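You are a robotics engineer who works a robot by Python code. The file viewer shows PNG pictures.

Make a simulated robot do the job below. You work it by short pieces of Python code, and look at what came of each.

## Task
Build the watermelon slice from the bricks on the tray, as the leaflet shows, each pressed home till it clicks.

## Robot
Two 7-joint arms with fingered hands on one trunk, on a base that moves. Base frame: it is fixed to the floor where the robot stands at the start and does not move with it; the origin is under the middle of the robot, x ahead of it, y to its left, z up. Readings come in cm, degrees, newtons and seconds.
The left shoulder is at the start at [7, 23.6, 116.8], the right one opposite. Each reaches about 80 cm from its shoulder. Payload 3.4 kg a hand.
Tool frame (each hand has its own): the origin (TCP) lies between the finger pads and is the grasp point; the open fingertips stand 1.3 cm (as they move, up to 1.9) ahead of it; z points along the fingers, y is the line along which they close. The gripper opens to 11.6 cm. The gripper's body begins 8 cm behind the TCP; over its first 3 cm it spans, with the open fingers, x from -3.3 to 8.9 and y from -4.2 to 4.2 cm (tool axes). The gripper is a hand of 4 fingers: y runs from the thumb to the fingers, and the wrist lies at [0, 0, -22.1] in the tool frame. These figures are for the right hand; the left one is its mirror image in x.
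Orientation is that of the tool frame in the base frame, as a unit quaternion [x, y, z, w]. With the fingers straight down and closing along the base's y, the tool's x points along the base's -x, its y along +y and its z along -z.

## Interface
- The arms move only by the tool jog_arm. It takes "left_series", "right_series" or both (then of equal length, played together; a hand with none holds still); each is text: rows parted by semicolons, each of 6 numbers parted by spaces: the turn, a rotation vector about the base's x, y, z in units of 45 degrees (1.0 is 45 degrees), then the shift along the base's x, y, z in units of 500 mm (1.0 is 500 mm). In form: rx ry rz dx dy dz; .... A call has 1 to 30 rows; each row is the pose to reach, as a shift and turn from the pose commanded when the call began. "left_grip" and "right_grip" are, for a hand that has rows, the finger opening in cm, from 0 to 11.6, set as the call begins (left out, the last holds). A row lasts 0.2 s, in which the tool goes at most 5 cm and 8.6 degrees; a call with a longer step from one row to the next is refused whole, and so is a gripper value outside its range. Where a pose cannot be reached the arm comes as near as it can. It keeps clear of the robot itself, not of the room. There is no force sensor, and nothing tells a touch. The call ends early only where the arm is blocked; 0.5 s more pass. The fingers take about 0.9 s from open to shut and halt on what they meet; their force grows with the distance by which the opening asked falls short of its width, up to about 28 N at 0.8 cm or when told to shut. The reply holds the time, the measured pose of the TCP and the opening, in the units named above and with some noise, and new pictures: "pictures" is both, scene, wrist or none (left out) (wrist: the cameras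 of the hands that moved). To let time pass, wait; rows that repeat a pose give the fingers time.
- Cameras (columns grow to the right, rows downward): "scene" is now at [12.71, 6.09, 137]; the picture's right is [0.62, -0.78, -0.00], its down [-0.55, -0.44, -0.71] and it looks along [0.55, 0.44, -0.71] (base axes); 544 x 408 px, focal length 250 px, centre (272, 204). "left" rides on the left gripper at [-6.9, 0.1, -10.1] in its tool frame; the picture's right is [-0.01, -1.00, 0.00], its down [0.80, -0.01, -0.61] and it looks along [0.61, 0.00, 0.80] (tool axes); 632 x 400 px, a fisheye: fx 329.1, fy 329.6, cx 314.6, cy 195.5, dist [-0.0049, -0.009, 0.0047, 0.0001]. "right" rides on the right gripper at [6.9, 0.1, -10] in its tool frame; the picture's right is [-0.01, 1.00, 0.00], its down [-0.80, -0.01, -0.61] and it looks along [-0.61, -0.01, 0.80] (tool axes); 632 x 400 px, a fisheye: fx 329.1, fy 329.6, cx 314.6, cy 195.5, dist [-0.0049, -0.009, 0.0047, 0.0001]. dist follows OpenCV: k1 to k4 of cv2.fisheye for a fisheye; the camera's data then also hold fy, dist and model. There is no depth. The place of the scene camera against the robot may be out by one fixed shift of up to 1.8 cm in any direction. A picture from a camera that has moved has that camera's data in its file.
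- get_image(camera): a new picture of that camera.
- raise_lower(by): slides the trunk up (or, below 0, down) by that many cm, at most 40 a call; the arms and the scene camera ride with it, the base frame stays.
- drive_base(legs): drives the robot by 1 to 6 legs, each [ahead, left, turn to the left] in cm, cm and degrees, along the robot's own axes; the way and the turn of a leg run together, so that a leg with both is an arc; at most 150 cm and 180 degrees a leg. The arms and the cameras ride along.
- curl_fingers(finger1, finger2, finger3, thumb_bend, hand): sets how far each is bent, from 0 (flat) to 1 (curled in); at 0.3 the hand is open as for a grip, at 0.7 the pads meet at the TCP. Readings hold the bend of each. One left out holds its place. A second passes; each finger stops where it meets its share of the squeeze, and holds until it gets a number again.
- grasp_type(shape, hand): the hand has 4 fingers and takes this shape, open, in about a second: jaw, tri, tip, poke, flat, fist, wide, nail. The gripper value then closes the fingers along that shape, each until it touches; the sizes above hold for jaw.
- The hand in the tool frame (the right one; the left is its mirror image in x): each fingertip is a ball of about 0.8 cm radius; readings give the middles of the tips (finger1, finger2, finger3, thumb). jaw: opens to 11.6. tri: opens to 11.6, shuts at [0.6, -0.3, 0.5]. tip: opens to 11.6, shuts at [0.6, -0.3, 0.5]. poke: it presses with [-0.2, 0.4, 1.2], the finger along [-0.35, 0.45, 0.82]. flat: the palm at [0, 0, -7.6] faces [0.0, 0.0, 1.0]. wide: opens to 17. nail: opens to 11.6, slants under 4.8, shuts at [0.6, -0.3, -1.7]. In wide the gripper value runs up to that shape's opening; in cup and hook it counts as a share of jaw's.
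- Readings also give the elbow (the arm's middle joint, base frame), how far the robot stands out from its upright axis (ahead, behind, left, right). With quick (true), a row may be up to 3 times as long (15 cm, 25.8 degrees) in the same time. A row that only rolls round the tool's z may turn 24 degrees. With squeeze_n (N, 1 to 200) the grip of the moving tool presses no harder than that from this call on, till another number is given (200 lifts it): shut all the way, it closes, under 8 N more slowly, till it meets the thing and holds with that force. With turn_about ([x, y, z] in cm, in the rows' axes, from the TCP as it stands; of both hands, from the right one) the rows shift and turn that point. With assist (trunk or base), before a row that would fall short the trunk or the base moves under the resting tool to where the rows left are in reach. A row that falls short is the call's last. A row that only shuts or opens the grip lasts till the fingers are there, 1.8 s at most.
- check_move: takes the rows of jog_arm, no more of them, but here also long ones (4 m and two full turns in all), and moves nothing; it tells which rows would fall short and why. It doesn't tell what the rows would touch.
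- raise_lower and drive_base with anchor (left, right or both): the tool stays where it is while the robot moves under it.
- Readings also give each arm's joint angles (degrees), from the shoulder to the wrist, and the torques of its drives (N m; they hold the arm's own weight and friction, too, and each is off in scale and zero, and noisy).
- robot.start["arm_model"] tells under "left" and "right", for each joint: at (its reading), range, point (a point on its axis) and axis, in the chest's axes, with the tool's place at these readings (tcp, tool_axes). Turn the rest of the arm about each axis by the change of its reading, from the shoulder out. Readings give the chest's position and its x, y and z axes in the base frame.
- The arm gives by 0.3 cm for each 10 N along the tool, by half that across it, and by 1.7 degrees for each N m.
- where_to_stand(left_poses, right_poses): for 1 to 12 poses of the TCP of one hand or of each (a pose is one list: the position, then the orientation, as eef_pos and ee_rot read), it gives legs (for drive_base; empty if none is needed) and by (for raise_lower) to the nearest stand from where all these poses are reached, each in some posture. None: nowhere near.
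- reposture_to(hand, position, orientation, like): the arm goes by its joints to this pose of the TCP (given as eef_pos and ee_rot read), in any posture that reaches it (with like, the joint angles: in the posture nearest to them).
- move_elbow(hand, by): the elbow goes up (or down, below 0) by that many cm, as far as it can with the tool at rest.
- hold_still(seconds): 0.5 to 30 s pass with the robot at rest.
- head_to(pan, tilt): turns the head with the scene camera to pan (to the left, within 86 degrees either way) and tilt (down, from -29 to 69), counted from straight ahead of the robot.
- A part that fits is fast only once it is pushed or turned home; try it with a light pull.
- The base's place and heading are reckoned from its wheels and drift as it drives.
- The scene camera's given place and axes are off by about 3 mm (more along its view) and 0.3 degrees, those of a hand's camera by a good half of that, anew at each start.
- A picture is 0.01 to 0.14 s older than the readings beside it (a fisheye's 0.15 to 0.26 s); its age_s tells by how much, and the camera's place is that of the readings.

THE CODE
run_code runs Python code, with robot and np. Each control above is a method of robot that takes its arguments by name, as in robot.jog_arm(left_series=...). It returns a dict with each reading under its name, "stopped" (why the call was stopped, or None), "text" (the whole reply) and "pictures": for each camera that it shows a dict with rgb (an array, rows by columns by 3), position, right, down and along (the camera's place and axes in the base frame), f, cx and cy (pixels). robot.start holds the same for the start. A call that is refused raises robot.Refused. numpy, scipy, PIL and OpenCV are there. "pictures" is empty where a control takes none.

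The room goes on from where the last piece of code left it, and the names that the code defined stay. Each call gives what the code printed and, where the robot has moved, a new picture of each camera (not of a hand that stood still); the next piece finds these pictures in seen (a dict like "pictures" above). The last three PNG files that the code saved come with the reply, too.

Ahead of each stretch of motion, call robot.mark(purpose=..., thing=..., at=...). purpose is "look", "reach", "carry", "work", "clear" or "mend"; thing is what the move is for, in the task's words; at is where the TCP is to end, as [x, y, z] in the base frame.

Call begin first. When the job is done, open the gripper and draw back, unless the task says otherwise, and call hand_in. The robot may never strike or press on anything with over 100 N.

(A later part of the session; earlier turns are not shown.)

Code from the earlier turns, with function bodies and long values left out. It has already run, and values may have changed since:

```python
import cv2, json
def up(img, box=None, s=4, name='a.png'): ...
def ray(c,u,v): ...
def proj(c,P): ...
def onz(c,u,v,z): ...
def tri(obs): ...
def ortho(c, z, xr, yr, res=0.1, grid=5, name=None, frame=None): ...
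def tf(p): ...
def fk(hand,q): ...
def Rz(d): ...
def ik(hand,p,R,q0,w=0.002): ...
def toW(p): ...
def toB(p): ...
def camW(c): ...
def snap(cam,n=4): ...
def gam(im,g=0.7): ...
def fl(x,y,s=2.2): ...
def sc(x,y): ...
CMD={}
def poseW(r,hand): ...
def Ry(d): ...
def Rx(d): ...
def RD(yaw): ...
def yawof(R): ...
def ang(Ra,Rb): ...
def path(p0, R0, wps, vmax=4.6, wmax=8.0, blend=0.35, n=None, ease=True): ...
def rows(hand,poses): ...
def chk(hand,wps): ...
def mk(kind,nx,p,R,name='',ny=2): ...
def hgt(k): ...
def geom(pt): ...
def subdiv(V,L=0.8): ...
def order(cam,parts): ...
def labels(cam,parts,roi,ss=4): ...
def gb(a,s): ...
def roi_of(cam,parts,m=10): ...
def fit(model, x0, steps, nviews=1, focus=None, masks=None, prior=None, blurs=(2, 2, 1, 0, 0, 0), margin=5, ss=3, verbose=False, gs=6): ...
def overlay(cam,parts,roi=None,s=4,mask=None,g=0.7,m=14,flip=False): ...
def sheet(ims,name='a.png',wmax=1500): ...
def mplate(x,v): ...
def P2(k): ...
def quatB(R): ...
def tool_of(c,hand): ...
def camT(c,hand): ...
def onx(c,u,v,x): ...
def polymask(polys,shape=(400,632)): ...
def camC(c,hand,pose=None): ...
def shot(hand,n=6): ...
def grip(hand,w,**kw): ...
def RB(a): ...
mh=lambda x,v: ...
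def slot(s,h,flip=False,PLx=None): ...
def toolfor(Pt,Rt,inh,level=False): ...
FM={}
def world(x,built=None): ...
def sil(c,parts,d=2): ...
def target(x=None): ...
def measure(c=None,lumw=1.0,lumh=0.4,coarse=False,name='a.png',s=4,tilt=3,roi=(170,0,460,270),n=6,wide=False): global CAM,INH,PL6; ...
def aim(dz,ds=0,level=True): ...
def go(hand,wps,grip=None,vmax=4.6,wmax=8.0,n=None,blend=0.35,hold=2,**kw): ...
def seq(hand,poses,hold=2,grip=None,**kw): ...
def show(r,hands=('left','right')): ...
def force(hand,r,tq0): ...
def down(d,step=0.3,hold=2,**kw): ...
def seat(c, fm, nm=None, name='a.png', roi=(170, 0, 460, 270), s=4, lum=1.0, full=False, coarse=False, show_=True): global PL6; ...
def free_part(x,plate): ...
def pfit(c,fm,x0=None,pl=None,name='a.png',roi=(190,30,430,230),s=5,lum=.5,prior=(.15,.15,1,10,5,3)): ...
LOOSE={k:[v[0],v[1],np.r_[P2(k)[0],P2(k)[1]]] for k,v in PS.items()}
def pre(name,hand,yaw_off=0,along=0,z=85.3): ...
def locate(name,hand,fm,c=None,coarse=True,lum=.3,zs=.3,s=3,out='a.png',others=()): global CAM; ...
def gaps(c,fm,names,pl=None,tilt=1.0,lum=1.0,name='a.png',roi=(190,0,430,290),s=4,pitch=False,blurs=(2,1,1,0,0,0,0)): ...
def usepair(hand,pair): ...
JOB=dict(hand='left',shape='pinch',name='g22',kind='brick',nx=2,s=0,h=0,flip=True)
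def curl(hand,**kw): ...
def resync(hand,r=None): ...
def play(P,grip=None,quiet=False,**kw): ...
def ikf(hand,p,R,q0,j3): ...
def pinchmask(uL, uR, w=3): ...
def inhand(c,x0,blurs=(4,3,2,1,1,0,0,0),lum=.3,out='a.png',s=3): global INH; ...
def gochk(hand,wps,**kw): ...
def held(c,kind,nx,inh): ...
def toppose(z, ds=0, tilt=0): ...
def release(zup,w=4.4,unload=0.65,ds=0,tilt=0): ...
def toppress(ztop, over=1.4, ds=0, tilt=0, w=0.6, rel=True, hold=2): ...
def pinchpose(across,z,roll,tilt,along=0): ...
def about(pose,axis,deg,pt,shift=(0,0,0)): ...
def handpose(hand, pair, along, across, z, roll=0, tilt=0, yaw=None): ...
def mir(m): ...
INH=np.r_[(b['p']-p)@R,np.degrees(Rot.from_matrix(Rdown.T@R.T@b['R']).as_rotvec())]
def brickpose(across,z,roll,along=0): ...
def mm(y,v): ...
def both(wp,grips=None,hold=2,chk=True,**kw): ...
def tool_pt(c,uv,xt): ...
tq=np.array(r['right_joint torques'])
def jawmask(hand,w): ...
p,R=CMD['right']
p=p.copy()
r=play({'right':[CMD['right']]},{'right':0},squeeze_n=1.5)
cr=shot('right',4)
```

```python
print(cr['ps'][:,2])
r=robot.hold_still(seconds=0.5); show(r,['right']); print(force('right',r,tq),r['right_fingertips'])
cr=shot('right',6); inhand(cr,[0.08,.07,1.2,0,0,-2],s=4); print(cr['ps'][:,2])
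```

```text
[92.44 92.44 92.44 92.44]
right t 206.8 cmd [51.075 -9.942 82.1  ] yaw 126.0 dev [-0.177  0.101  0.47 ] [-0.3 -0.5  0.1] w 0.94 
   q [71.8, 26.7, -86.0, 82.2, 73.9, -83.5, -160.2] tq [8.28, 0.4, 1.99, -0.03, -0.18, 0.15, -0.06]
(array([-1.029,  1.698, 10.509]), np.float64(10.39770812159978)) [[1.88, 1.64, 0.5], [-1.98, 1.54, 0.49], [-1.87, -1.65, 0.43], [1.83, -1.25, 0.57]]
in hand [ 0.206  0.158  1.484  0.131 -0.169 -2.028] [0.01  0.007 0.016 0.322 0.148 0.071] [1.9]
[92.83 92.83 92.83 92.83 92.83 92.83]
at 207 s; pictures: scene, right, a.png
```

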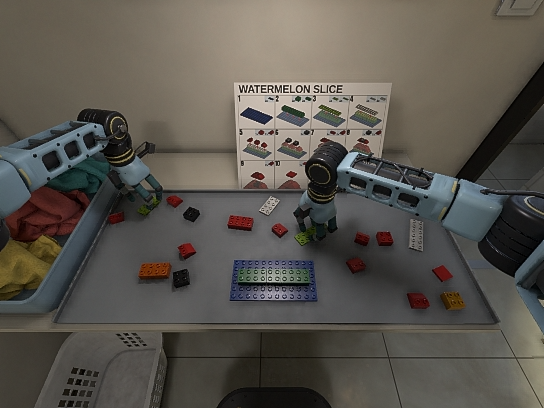

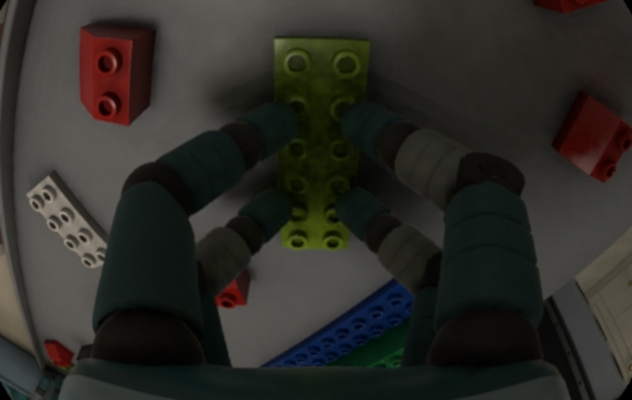

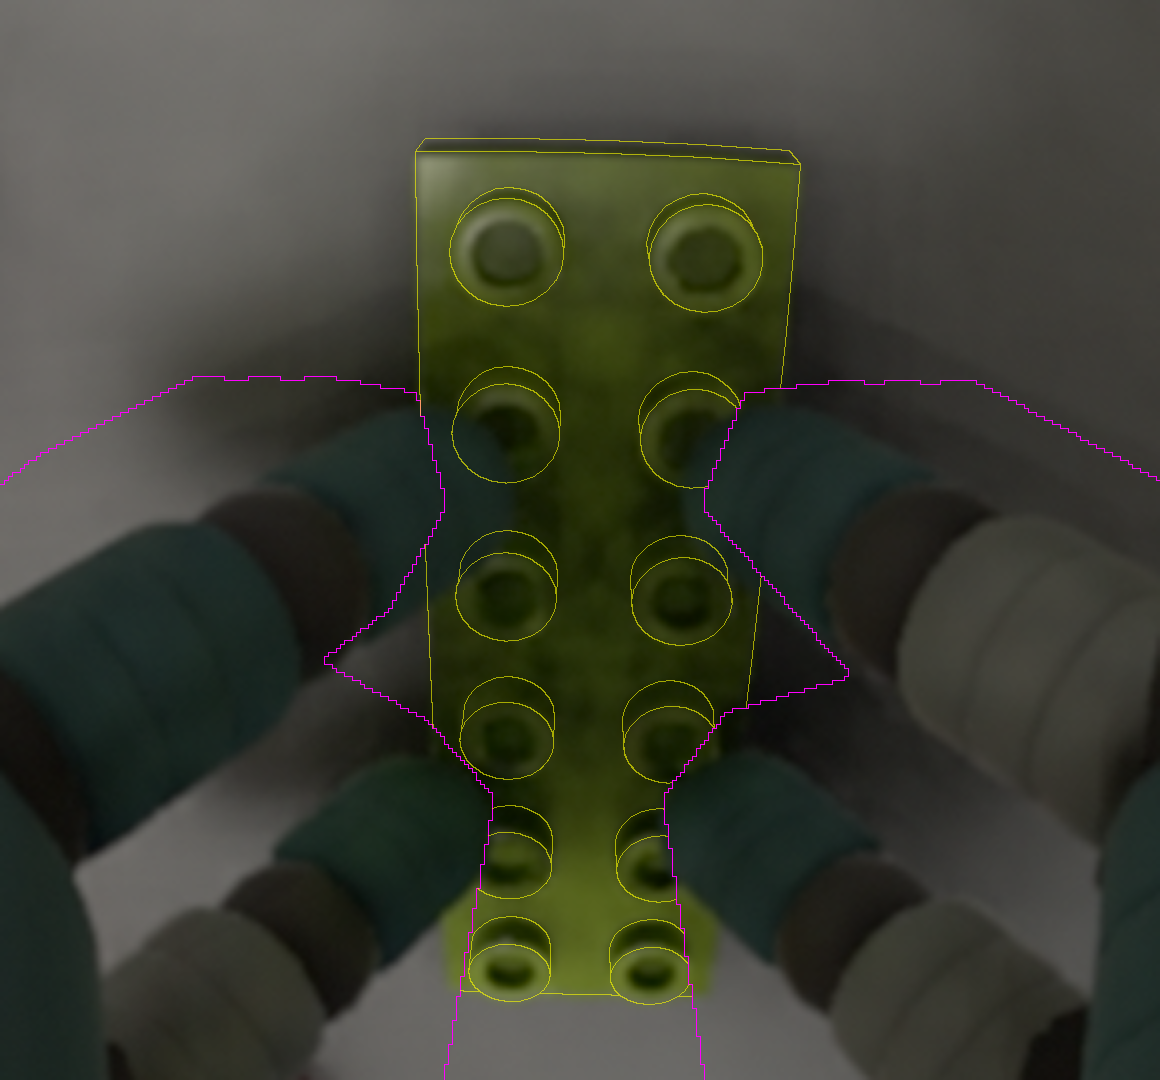

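```python
p,R=CMD['right']
r=play({'right':[(p+[0,0,.1],R)]*3+[(p,R)]*2},{'right':3.7}); print(force('right',r,tq),r['right_fingertips'],r['right_bend'])
r=curl('right',finger1=.605,finger2=.605,finger3=.605,thumb_bend=.605); print(force('right',r,tq))
cr=shot('right',4); inhand(cr,[0.15,.1,1.2,0,0,-2],s=4)
```

```text
right t 207.9 cmd [51.075 -9.942 82.1  ] yaw 126.0 dev [-0.165  0.003  0.16 ] [-0.2 -0.3  0.1] w 3.82 
   q [71.5, 26.8, -86.1, 82.1, 73.9, -83.2, -160.4] tq [12.53, -0.57, 5.09, 1.09, 0.01, 0.14, -0.05]
(array([-0.194,  0.988,  0.288]), np.float64(0.4781082899356771)) [[1.9, 2.64, 0.4], [-1.91, 2.55, 0.38], [-1.81, -2.62, 0.37], [1.8, -2.78, 0.41]] [0.57, 0.57, 0.58, 0.57]
right t 209.3 cmd [51.075 -9.942 82.1  ] yaw 126.0 dev [-0.149  0.02   0.16 ] [-0.1 -0.2  0.2] w 3.37 
   q [71.4, 26.8, -86.1, 82.0, 73.9, -83.2, -160.5] tq [11.97, -0.41, 4.8, 1.27, -0.06, 0.19, -0.08]
   tips [[1.92, 2.46, 0.38], [-1.94, 2.48, 0.41], [-1.94, -2.55, 0.4], [1.74, -2.43, 0.41]] [0.59, 0.58, 0.59, 0.58]
(array([0.15 , 1.066, 1.149]), np.float64(1.5839116267150446))
in hand [ 0.128  0.026  1.104 -0.145  0.085 -3.276] [0.006 0.004 0.01  0.193 0.09  0.046] [1.6]
at 209 s; pictures: scene, right, a.png
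```

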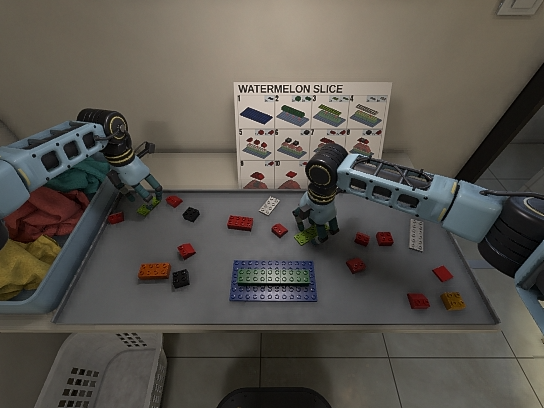

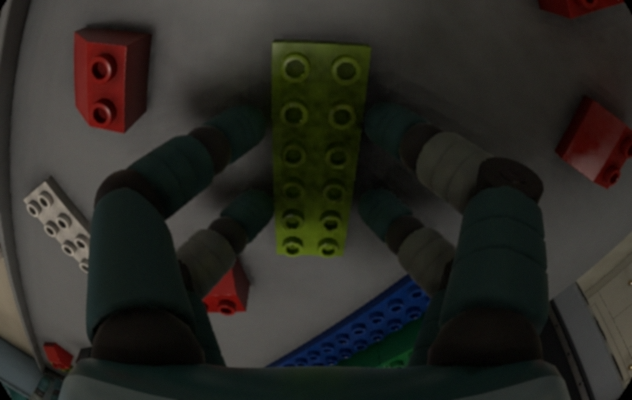

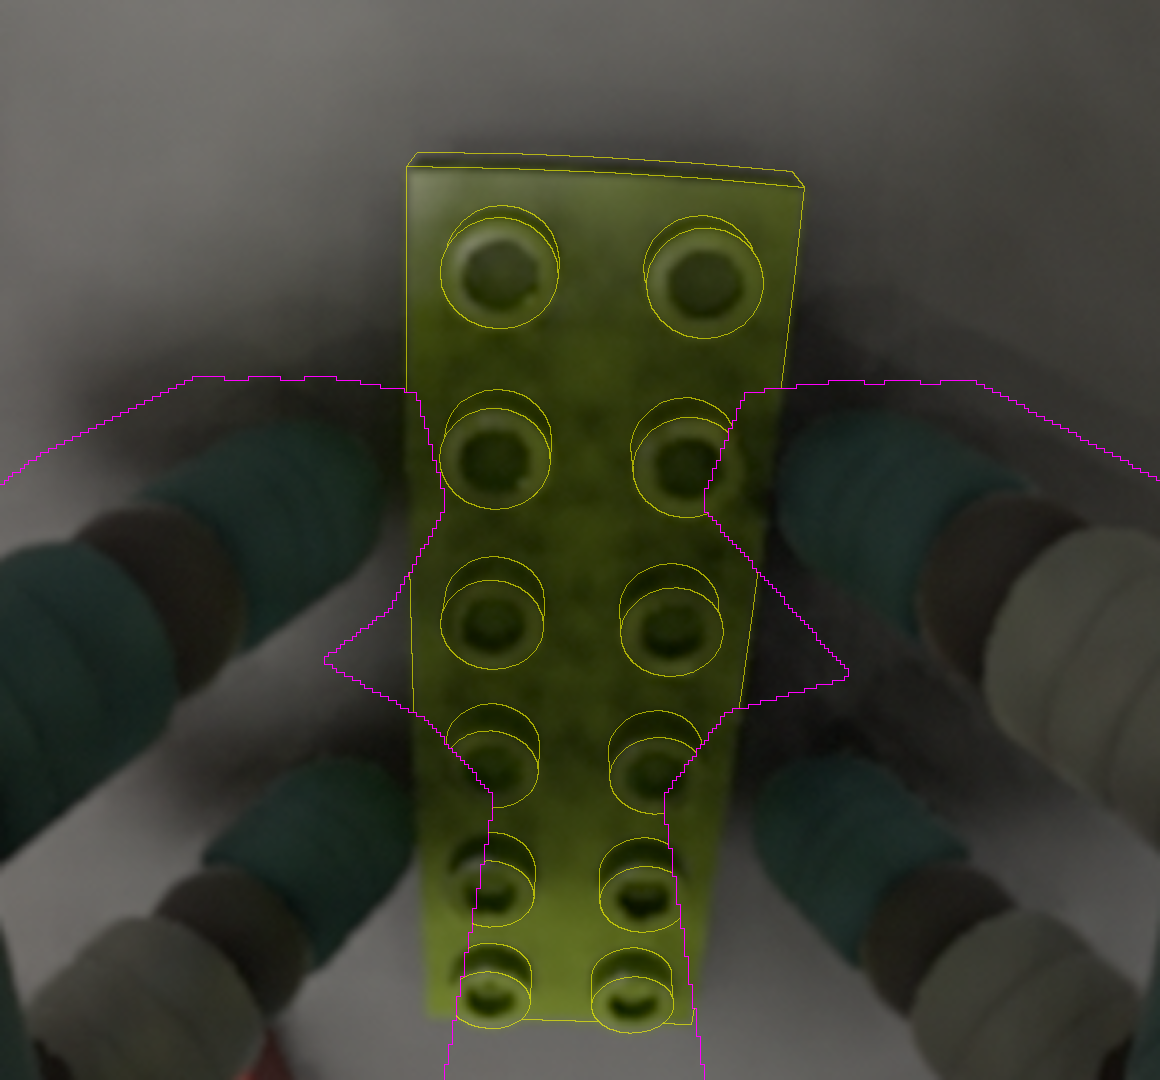

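```python
r=curl('right',finger1=.63,finger2=.63,finger3=.63,thumb_bend=.63); print(force('right',r,tq))
cr=shot('right',4); inhand(cr,[0.15,.05,1.15,0,0,-2],s=4)
```

```text
right t 210.3 cmd [51.075 -9.942 82.1  ] yaw 126.0 dev [-0.149  0.02   0.16 ] [-0.2 -0.3  0.1] w 3.06 
   q [71.5, 26.8, -86.1, 82.0, 73.9, -83.2, -160.5] tq [12.31, -0.38, 5.1, 1.66, -0.06, 0.2, 0.03]
   tips [[1.88, 2.32, 0.45], [-1.97, 2.44, 0.42], [-1.86, -2.35, 0.45], [1.84, -2.15, 0.45]] [0.6, 0.59, 0.6, 0.6]
(array([ 0.788,  1.178, -0.207]), np.float64(0.6684462638894341))
in hand [ 0.124  0.025  1.11  -0.304  0.104 -3.18 ] [0.007 0.004 0.01  0.203 0.097 0.046] [1.6]
at 210 s; pictures: scene, right, a.png
```

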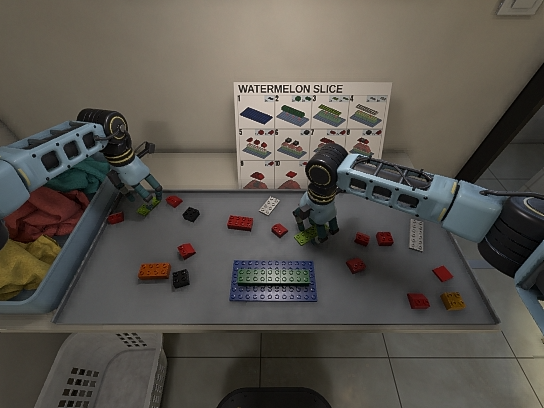

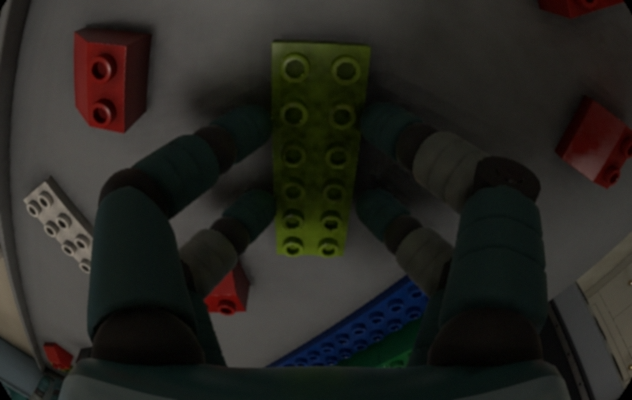

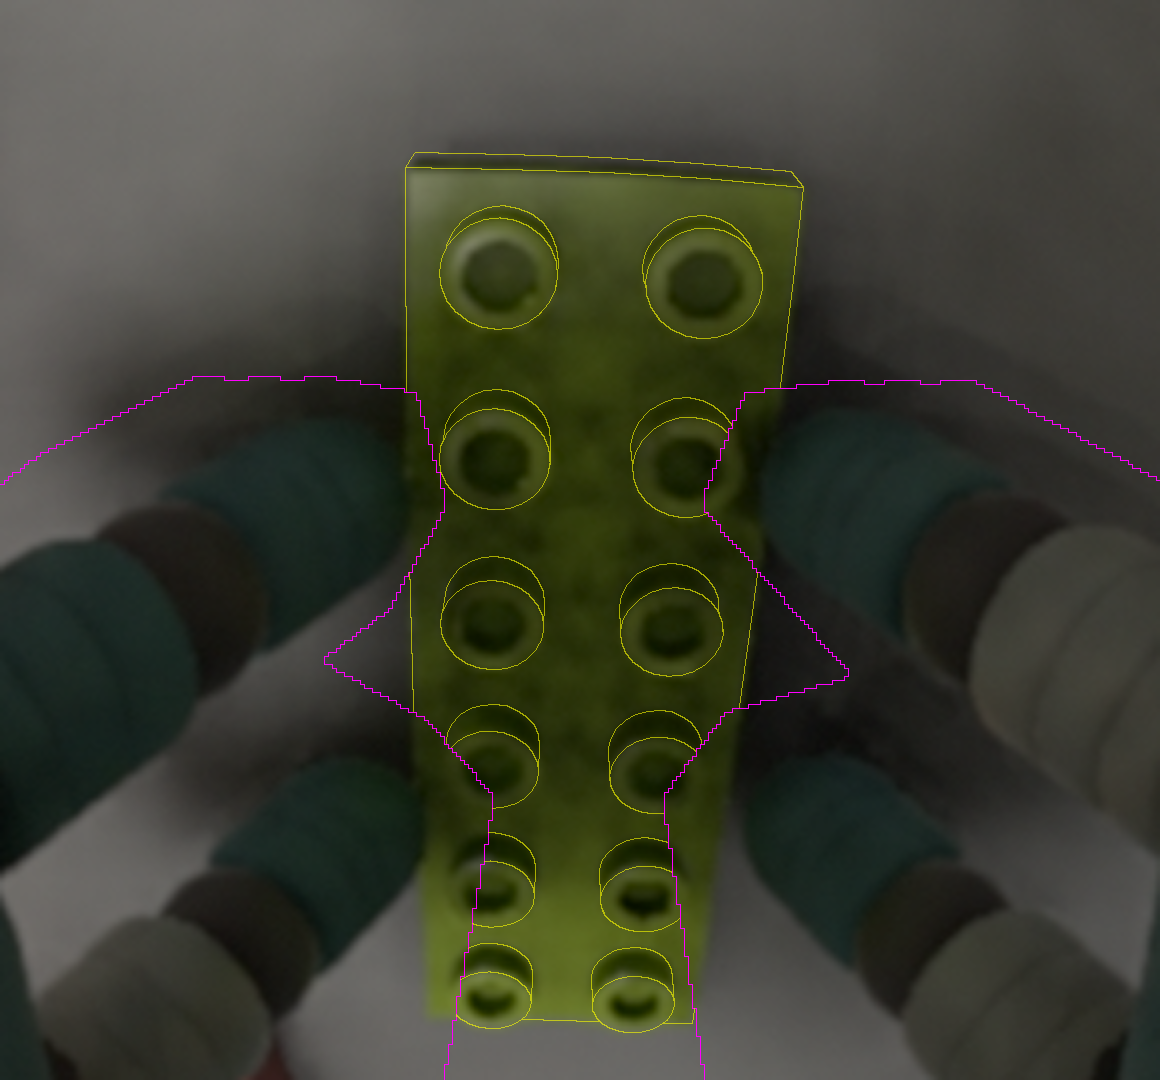

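```python
for b in (.65,.665):
    r=curl('right',finger1=b,finger2=b,finger3=b,thumb_bend=b); print(force('right',r,tq))
    cr=shot('right',4); FM['right','light']=jawmask('right',2.0); inhand(cr,[0.15,.05,1.15,0,0,-2],s=4,out='a.png' if b==.65 else 'b.png')
    if force('right',r,tq)[1]>3 or abs(INH[5])<1.5: break
```

```text
right t 211.2 cmd [51.075 -9.942 82.1  ] yaw 126.0 dev [-0.134  0.036  0.18 ] [-0.2 -0.3  0.1] w 2.86 
   q [71.5, 26.8, -86.1, 82.1, 73.9, -83.2, -160.4] tq [12.24, 0.21, 4.81, 1.73, 0.04, -0.05, 0.01]
   tips [[1.88, 2.32, 0.45], [-1.94, 2.29, 0.43], [-1.86, -2.35, 0.45], [1.76, -2.02, 0.36]] [0.6, 0.6, 0.6, 0.61]
(array([ 2.007,  2.487, -0.922]), np.float64(1.143117713762517))
in hand [ 0.125  0.052  1.125 -0.066 -0.004 -3.201] [0.007 0.005 0.01  0.246 0.1   0.054] [1.6]
right t 212.3 cmd [51.075 -9.942 82.1  ] yaw 126.0 dev [-0.062  0.066  0.08 ] [-0.3 -0.4  0.2] w 2.74 
   q [71.5, 26.8, -86.1, 82.1, 73.8, -83.2, -160.4] tq [11.03, -0.04, 4.45, 1.19, 0.11, -0.06, 0.04]
   tips [[1.88, 2.32, 0.45], [-1.9, 2.09, 0.4], [-1.86, -2.35, 0.45], [1.85, -1.81, 0.42]] [0.6, 0.61, 0.6, 0.61]
(array([1.202, 1.786, 2.077]), np.float64(3.406403503537257))
in hand [ 0.127  0.056  1.176 -0.107 -0.079 -3.305] [0.007 0.005 0.011 0.238 0.106 0.054] [1.6]
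at 212 s; pictures: scene, right, a.png, b.png
```

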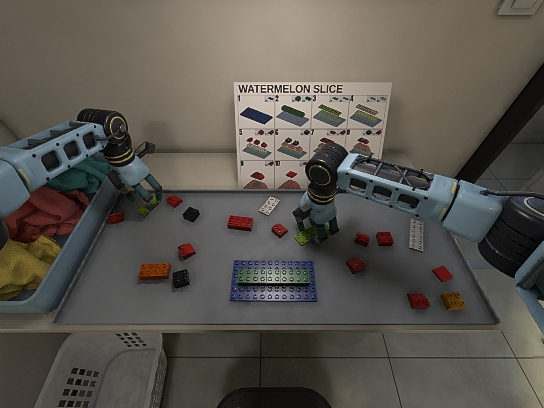

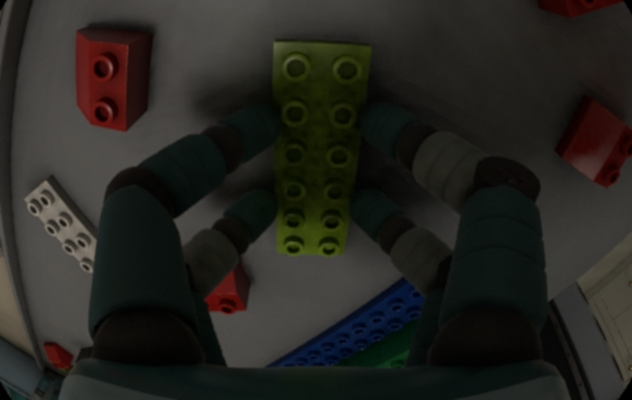

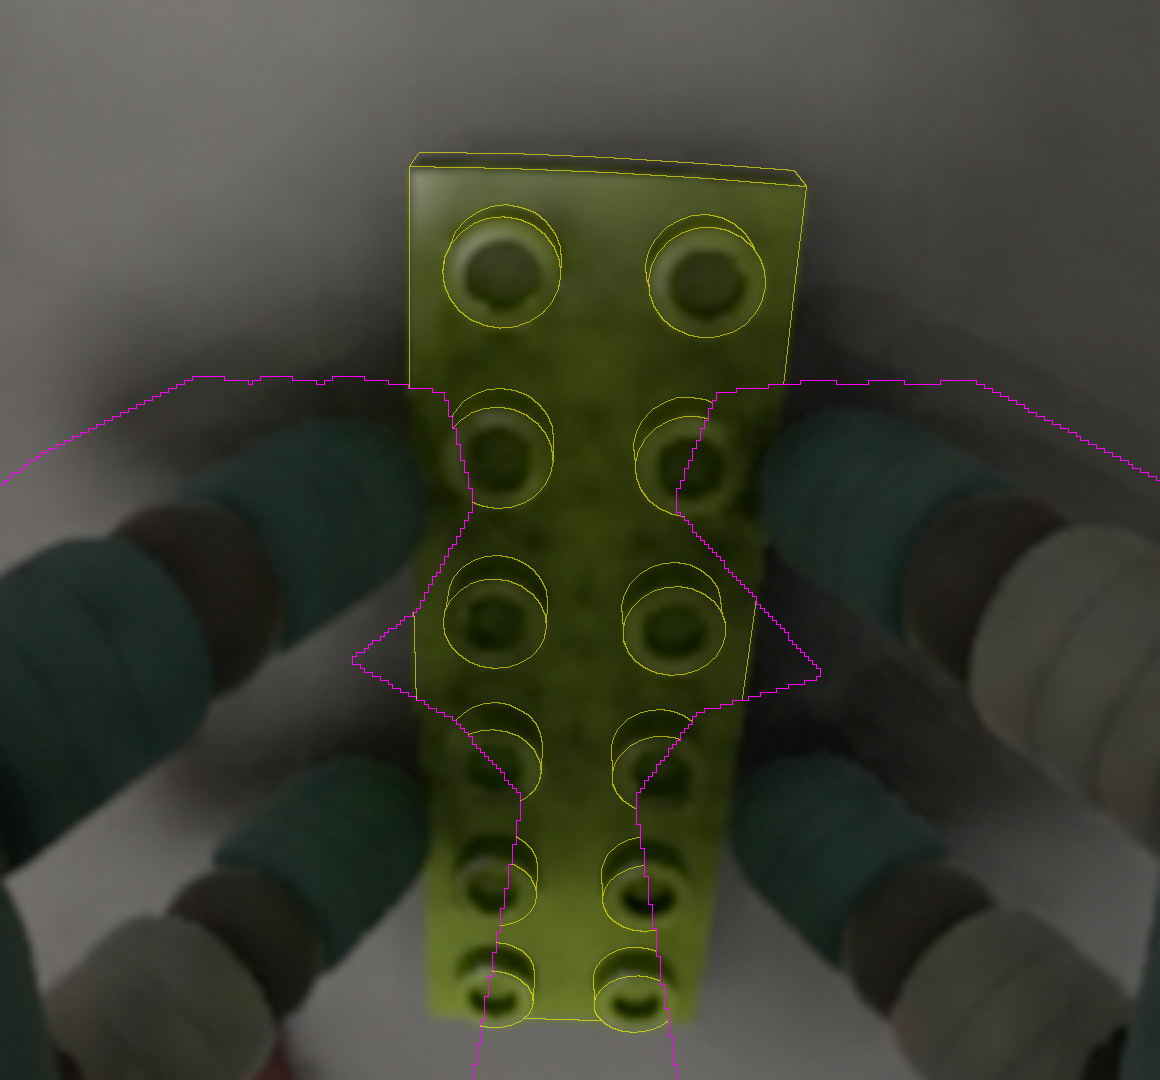

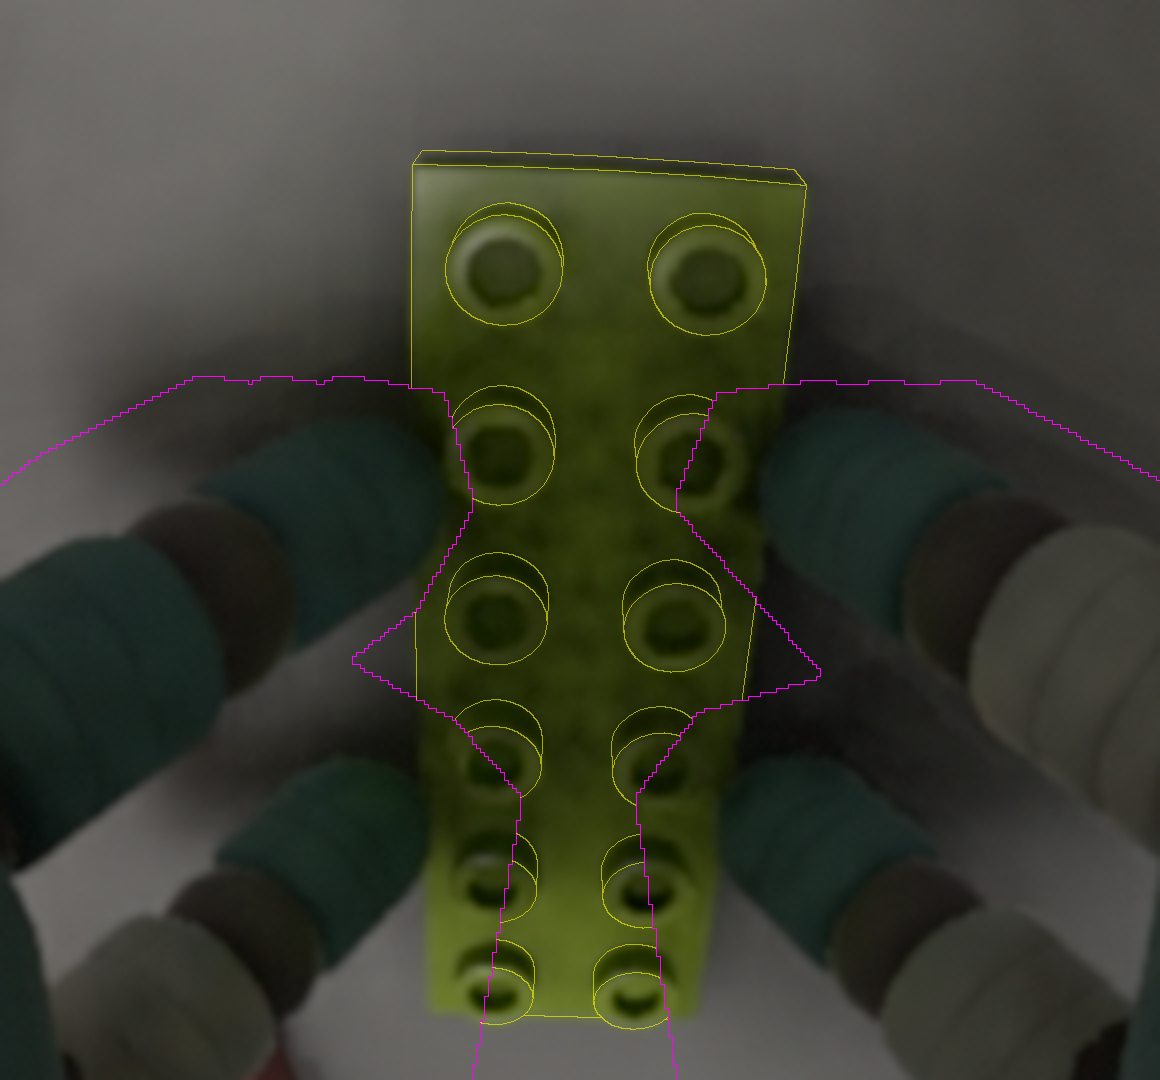

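```python
p,R=CMD['right']
robot.mark(purpose='mend',thing='lime 2x6 plate',at=toB(p+[0,0,3.2]).tolist())
r=play({'right':[(p+[0,0,z],R) for z in (.3,1.5,3.2)]},{'right':4.2},squeeze_n=200,quiet=True)
r=robot.grasp_type(shape='nail',hand='right')
r=play({'right':[(p+[0,0,z],R) for z in (3.2,3.2,3.2,3.0,2.4,1.6,.9,.6,.6,.6)]},{'right':3.8}); print(r['right_fingertips'])
tq=np.array(r['right_joint torques'])
FM['right','nail38']=cv2.dilate(FM['right','nailopen'],np.ones((3,15),np.uint8))
LOOSE['l6'][2]=LOOSE['l6'][2]+[0,0,-3]
cr=shot('right',4); x=locate('l6','right',FM['right','nail38'],cr,coarse=True,out='a.png',zs=1)
```

```text
right t 217.8 cmd [51.075 -9.942 82.7  ] yaw 126.0 dev [-0.128  0.055 -0.03 ] [-0.2 -0.3  0.2] w 3.72 
   q [71.6, 26.9, -85.3, 82.6, 73.9, -84.1, -160.3] tq [12.29, -0.82, 5.73, 1.47, -0.07, 0.12, 0.05]
[[1.94, 2.58, -1.58], [-1.94, 2.61, -1.55], [-1.99, -2.61, -1.71], [1.86, -2.63, -1.73]]
locate l6 [ 51.116 -10.06  -57.214  81.009] moved [ 0.051 -0.012 -0.214] [1.6]
at 218 s; pictures: scene, right, a.png
```

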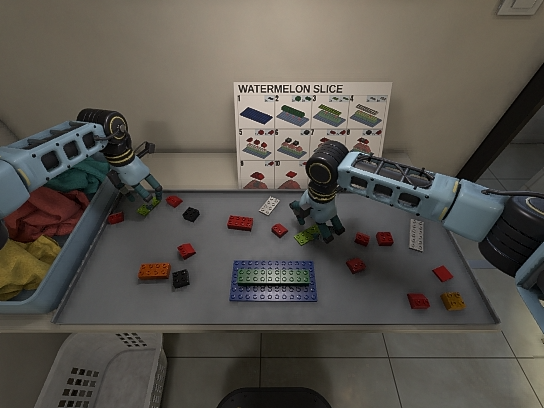

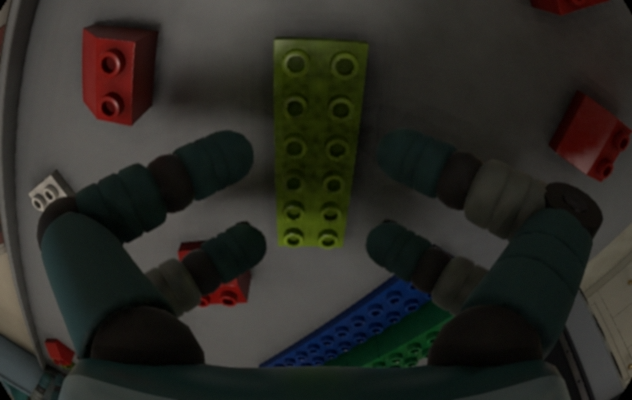

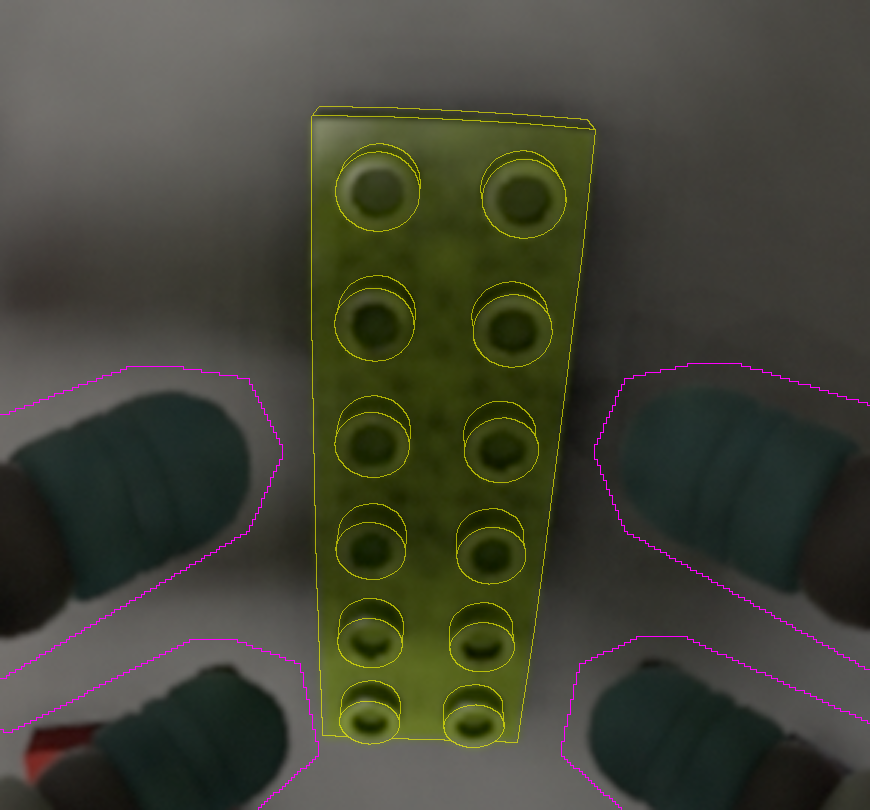

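```python
p,R=pre('l6','right',180,0,80.0)
robot.mark(purpose='reach',thing='lime 2x6 plate',at=toB(p).tolist())
r=seq('right',[(p+[0,0,1.6],R),(p+[0,0,.7],R),(p+[0,0,.25],R),(p,R)],hold=2)
print(force('right',r,tq),r['right_fingertips'])
JOB['shape']='nail38'; cr=shot('right',4); inhand(cr,[0.08,.07,-.8,0,0,0],s=4)
```

```text
right t 219.1 cmd [51.132 -9.954 80.   ] yaw 122.8 dev [-0.157 -0.014  0.08 ] [-0.2  0.1  0.4] w 3.68 
   q [70.1, 25.8, -87.6, 79.8, 73.1, -80.7, -158.1] tq [12.06, 0.13, 5.07, 1.71, -0.11, 0.3, 0.0]
(array([0.648, 1.279, 0.239]), np.float64(1.110220697907794)) [[1.94, 2.58, -1.58], [-1.94, 2.61, -1.55], [-1.99, -2.61, -1.71], [2.0, -2.59, -1.58]]
in hand [ 0.11   0.062 -0.948 -0.224  0.038 -0.191] [0.005 0.003 0.006 0.131 0.062 0.031] [1.6]
at 219 s; pictures: scene, right, a.png
```

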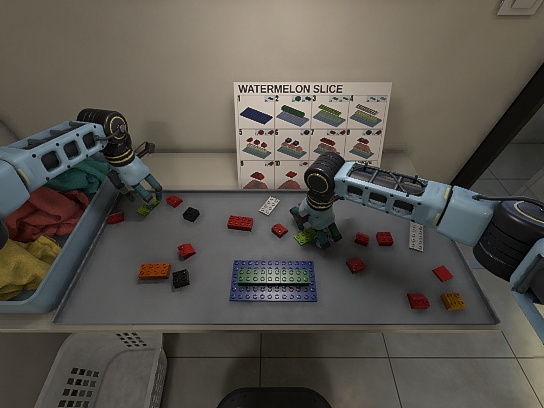

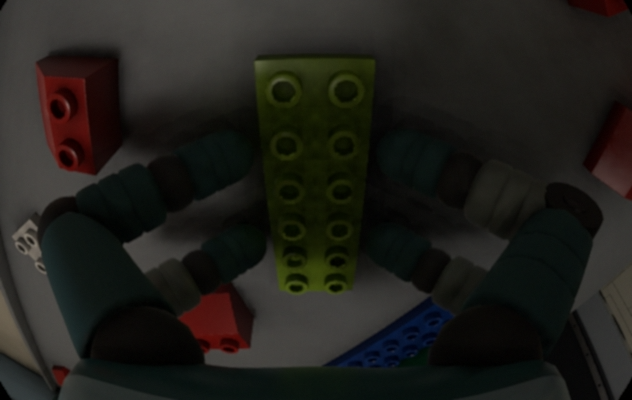

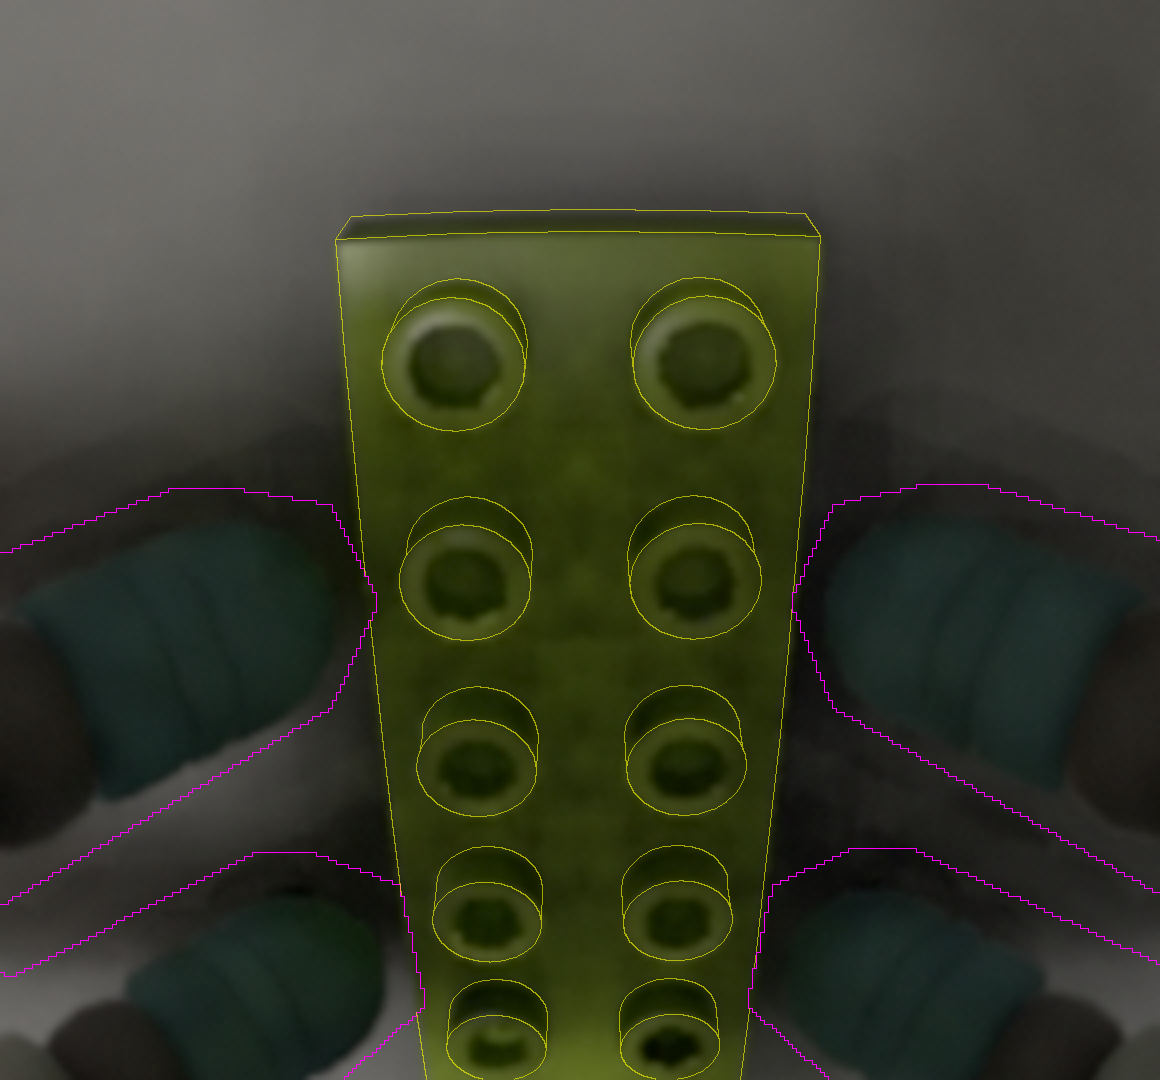

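```python
p,R=CMD['right']
r=seq('right',[(p-[0,0,.3],R)],hold=2)
print(force('right',r,tq),r['right_fingertips'])
cr=shot('right',4); inhand(cr,[0.08,.07,-1.1,0,0,0],s=4)
```

```text
right t 219.8 cmd [51.132 -9.954 79.7  ] yaw 122.8 dev [-0.125 -0.045  0.36 ] [-0.1  0.1  0.3] w 3.68 
   q [70.0, 25.7, -87.6, 79.5, 73.1, -80.6, -158.4] tq [8.19, -0.26, 2.24, 0.57, -0.1, 0.5, 0.0]
(array([-1.016, -0.189, 10.805]), np.float64(10.055036565565862)) [[1.94, 2.58, -1.58], [-1.88, 2.56, -1.68], [-1.99, -2.61, -1.71], [1.88, -2.68, -1.7]]
in hand [ 0.057  0.047 -0.963 -0.252 -0.107 -0.201] [0.005 0.003 0.006 0.129 0.064 0.032] [1.5]
at 220 s; pictures: scene, a.png
```

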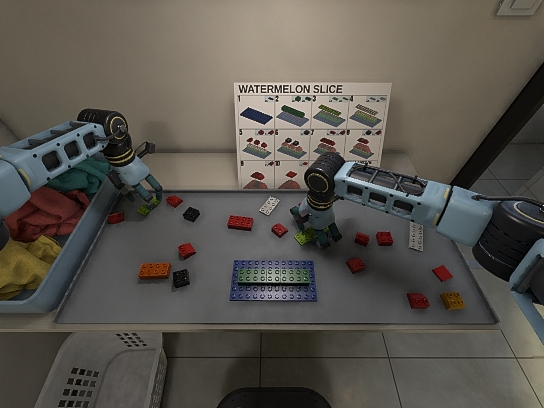

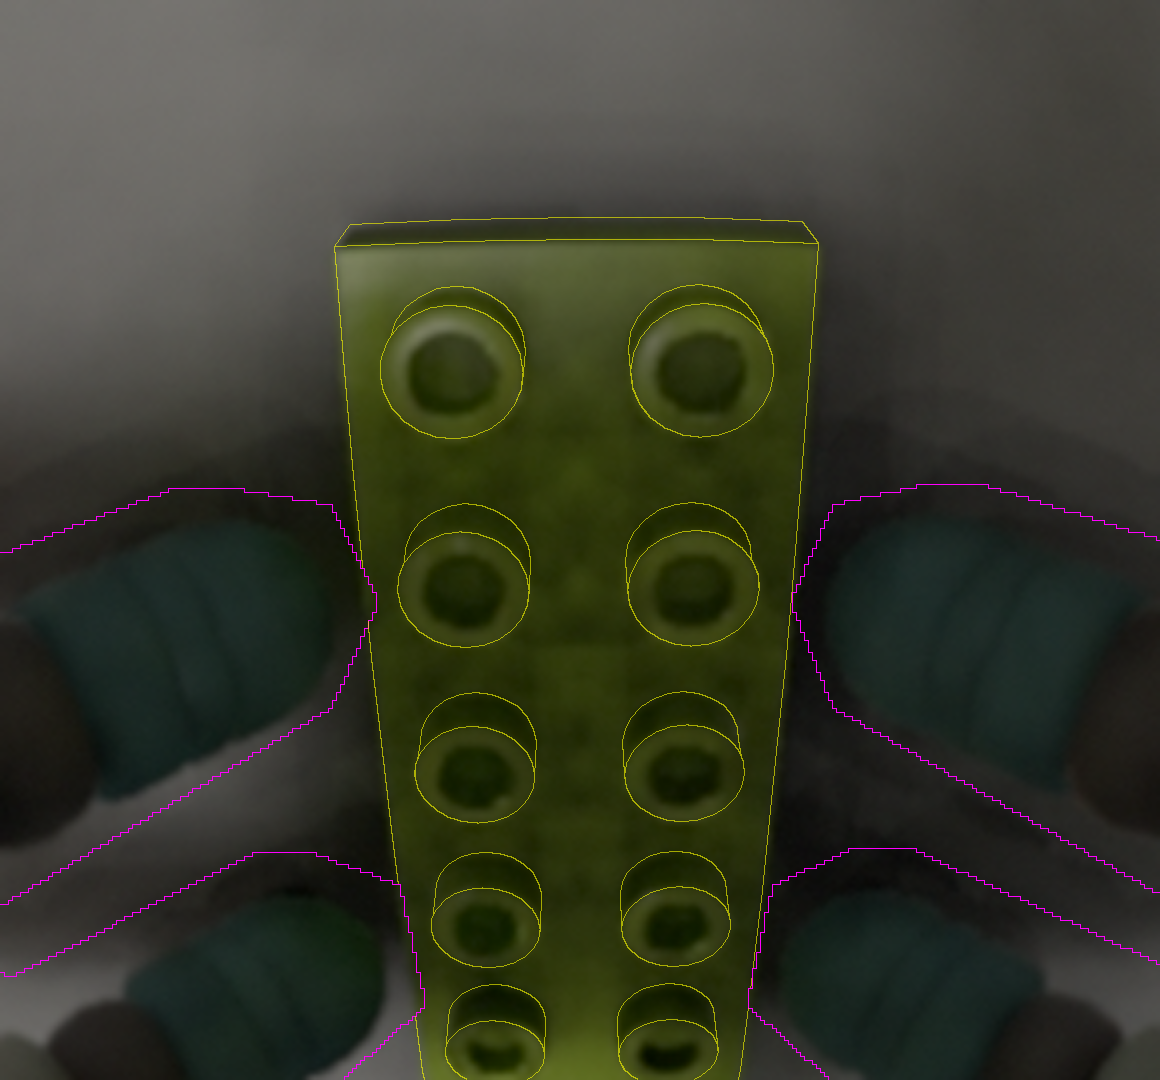

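```python
p,R=CMD['right']
r=play({'right':[(p,R)]},{'right':0},squeeze_n=5); print(force('right',r,tq),r['right_fingertips'],r['right_bend'])
r=play({'right':[(p,R)]*2}); print(force('right',r,tq),r['right_fingertips'],r['right_bend'])
u=np.arange(632)<316; m0=FM['right','nailopen']
FM['right','nailhold']=np.max([np.roll(m0*u,d,1)|np.roll(m0*~u,-d,1) for d in (0,12,24,38)],0).astype(np.uint8)
JOB['shape']='nailhold'; cr=shot('right',4); inhand(cr,[0.08,.07,-.9,0,0,0],s=4)
```

```text
right t 220.7 cmd [51.132 -9.954 79.7  ] yaw 122.8 dev [-0.155 -0.077  0.38 ] [-0.1 -0.2  0.2] w 2.2 
   q [70.0, 25.8, -87.5, 79.5, 73.0, -80.6, -158.1] tq [7.62, 0.07, 1.45, 0.66, -0.01, 0.26, 0.07]
(array([ 0.27 ,  0.68 , 11.317]), np.float64(11.729504532124492)) [[1.98, 1.94, -1.82], [-1.91, 1.86, -1.82], [-1.85, -1.92, -1.65], [1.91, -1.85, -1.76]] [0.67, 0.67, 0.67, 0.48]
right t 221.3 cmd [51.132 -9.954 79.7  ] yaw 122.8 dev [-0.1   -0.032  0.48 ] [-0.2 -0.3 -0.2] w 2.04 
   q [70.1, 25.7, -87.5, 79.5, 73.0, -80.7, -157.8] tq [7.63, -0.52, 1.47, 0.61, -0.05, 0.24, 0.02]
(array([-0.151, -0.175, 11.772]), np.float64(11.611910883186617)) [[1.85, 1.79, -1.83], [-1.97, 1.77, -1.93], [-1.86, -1.71, -1.86], [1.84, -1.66, -1.83]] [0.69, 0.69, 0.7, 0.48]
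in hand [ 0.097  0.096 -0.883  0.011 -0.026 -0.218] [0.005 0.003 0.007 0.162 0.065 0.036] [1.6]
at 221 s; pictures: scene, right, a.png
```

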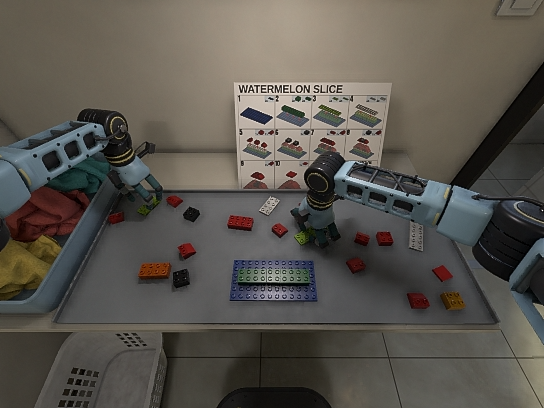

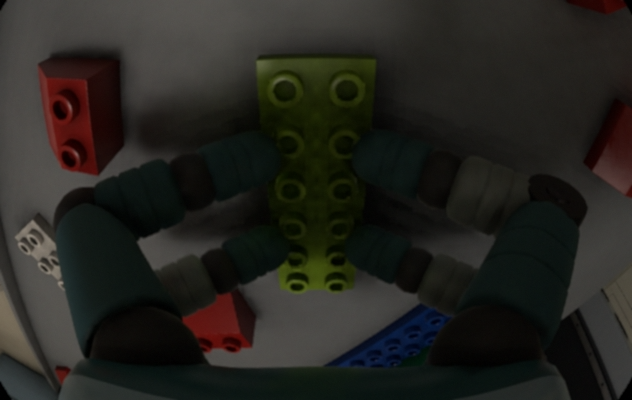

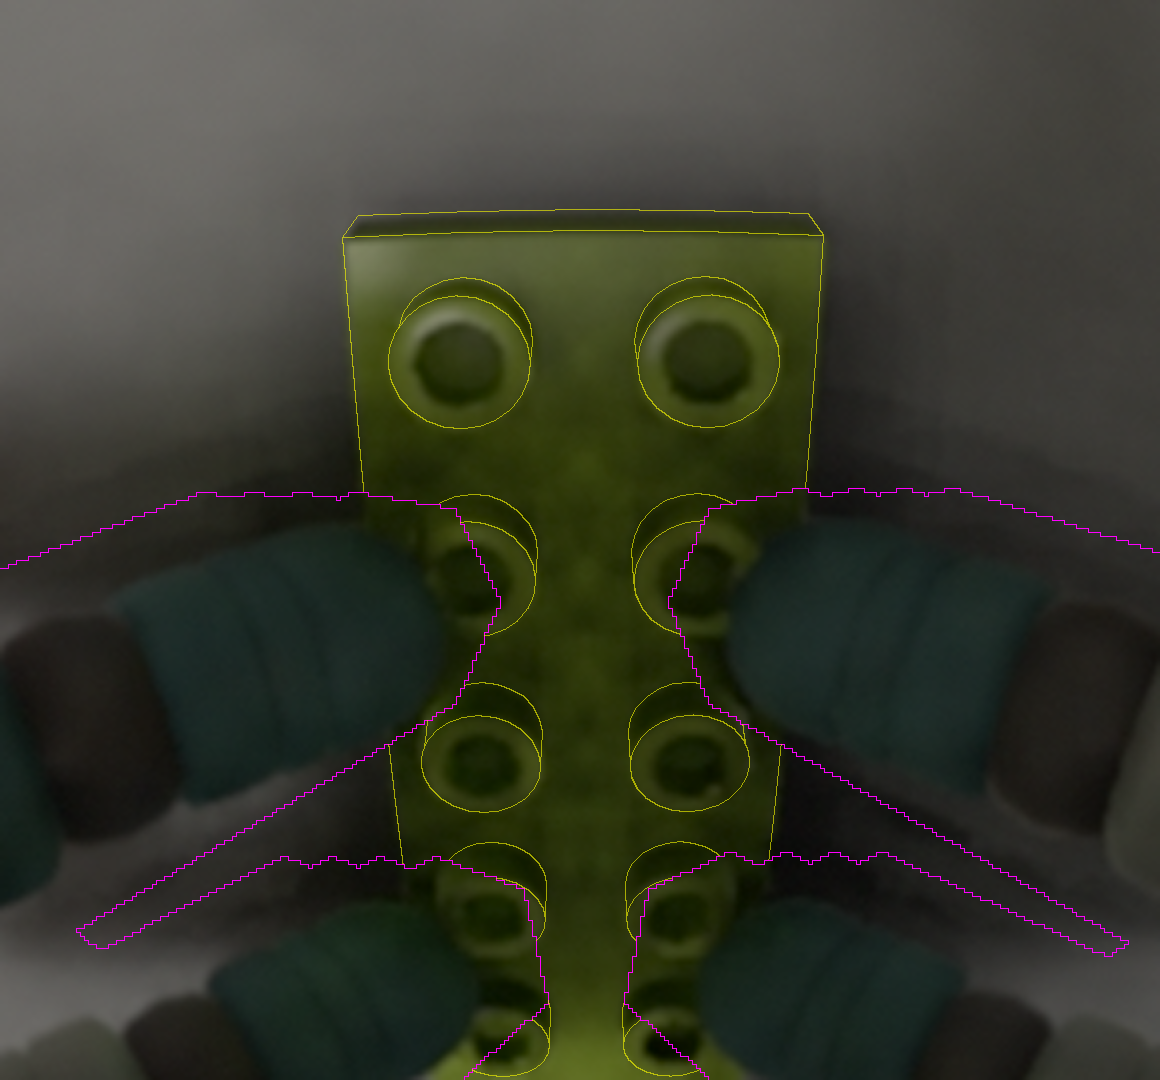

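```python
p,R=CMD['right']
r=play({'right':[(p,R)]*3+[(p+[0,0,.15],R)]*2},{'right':2.8},squeeze_n=200); print(force('right',r,tq),r['right_fingertips'],r['right_bend'])
cr=shot('right',4); inhand(cr,[0.08,.07,-.9,0,0,0],s=4)
```

```text
right t 222.9 cmd [51.132 -9.954 79.85 ] yaw 122.8 dev [ 0.022  0.13  -0.   ] [-0.2 -0.1 -0.2] w 2.8 
   q [69.9, 25.7, -87.6, 79.5, 73.0, -80.5, -157.8] tq [11.02, 0.28, 3.92, 1.4, -0.06, 0.11, 0.03]
(array([1.054, 1.693, 2.667]), np.float64(3.957996020046035)) [[1.96, 2.18, -1.8], [-1.87, 2.2, -1.82], [-1.96, -2.16, -1.77], [1.9, -2.24, -1.76]] [0.64, 0.64, 0.65, 0.48]
in hand [ 0.099  0.066 -1.097 -0.283 -0.094 -0.28 ] [0.005 0.003 0.007 0.151 0.067 0.036] [1.6]
at 223 s; pictures: scene, right, a.png
```

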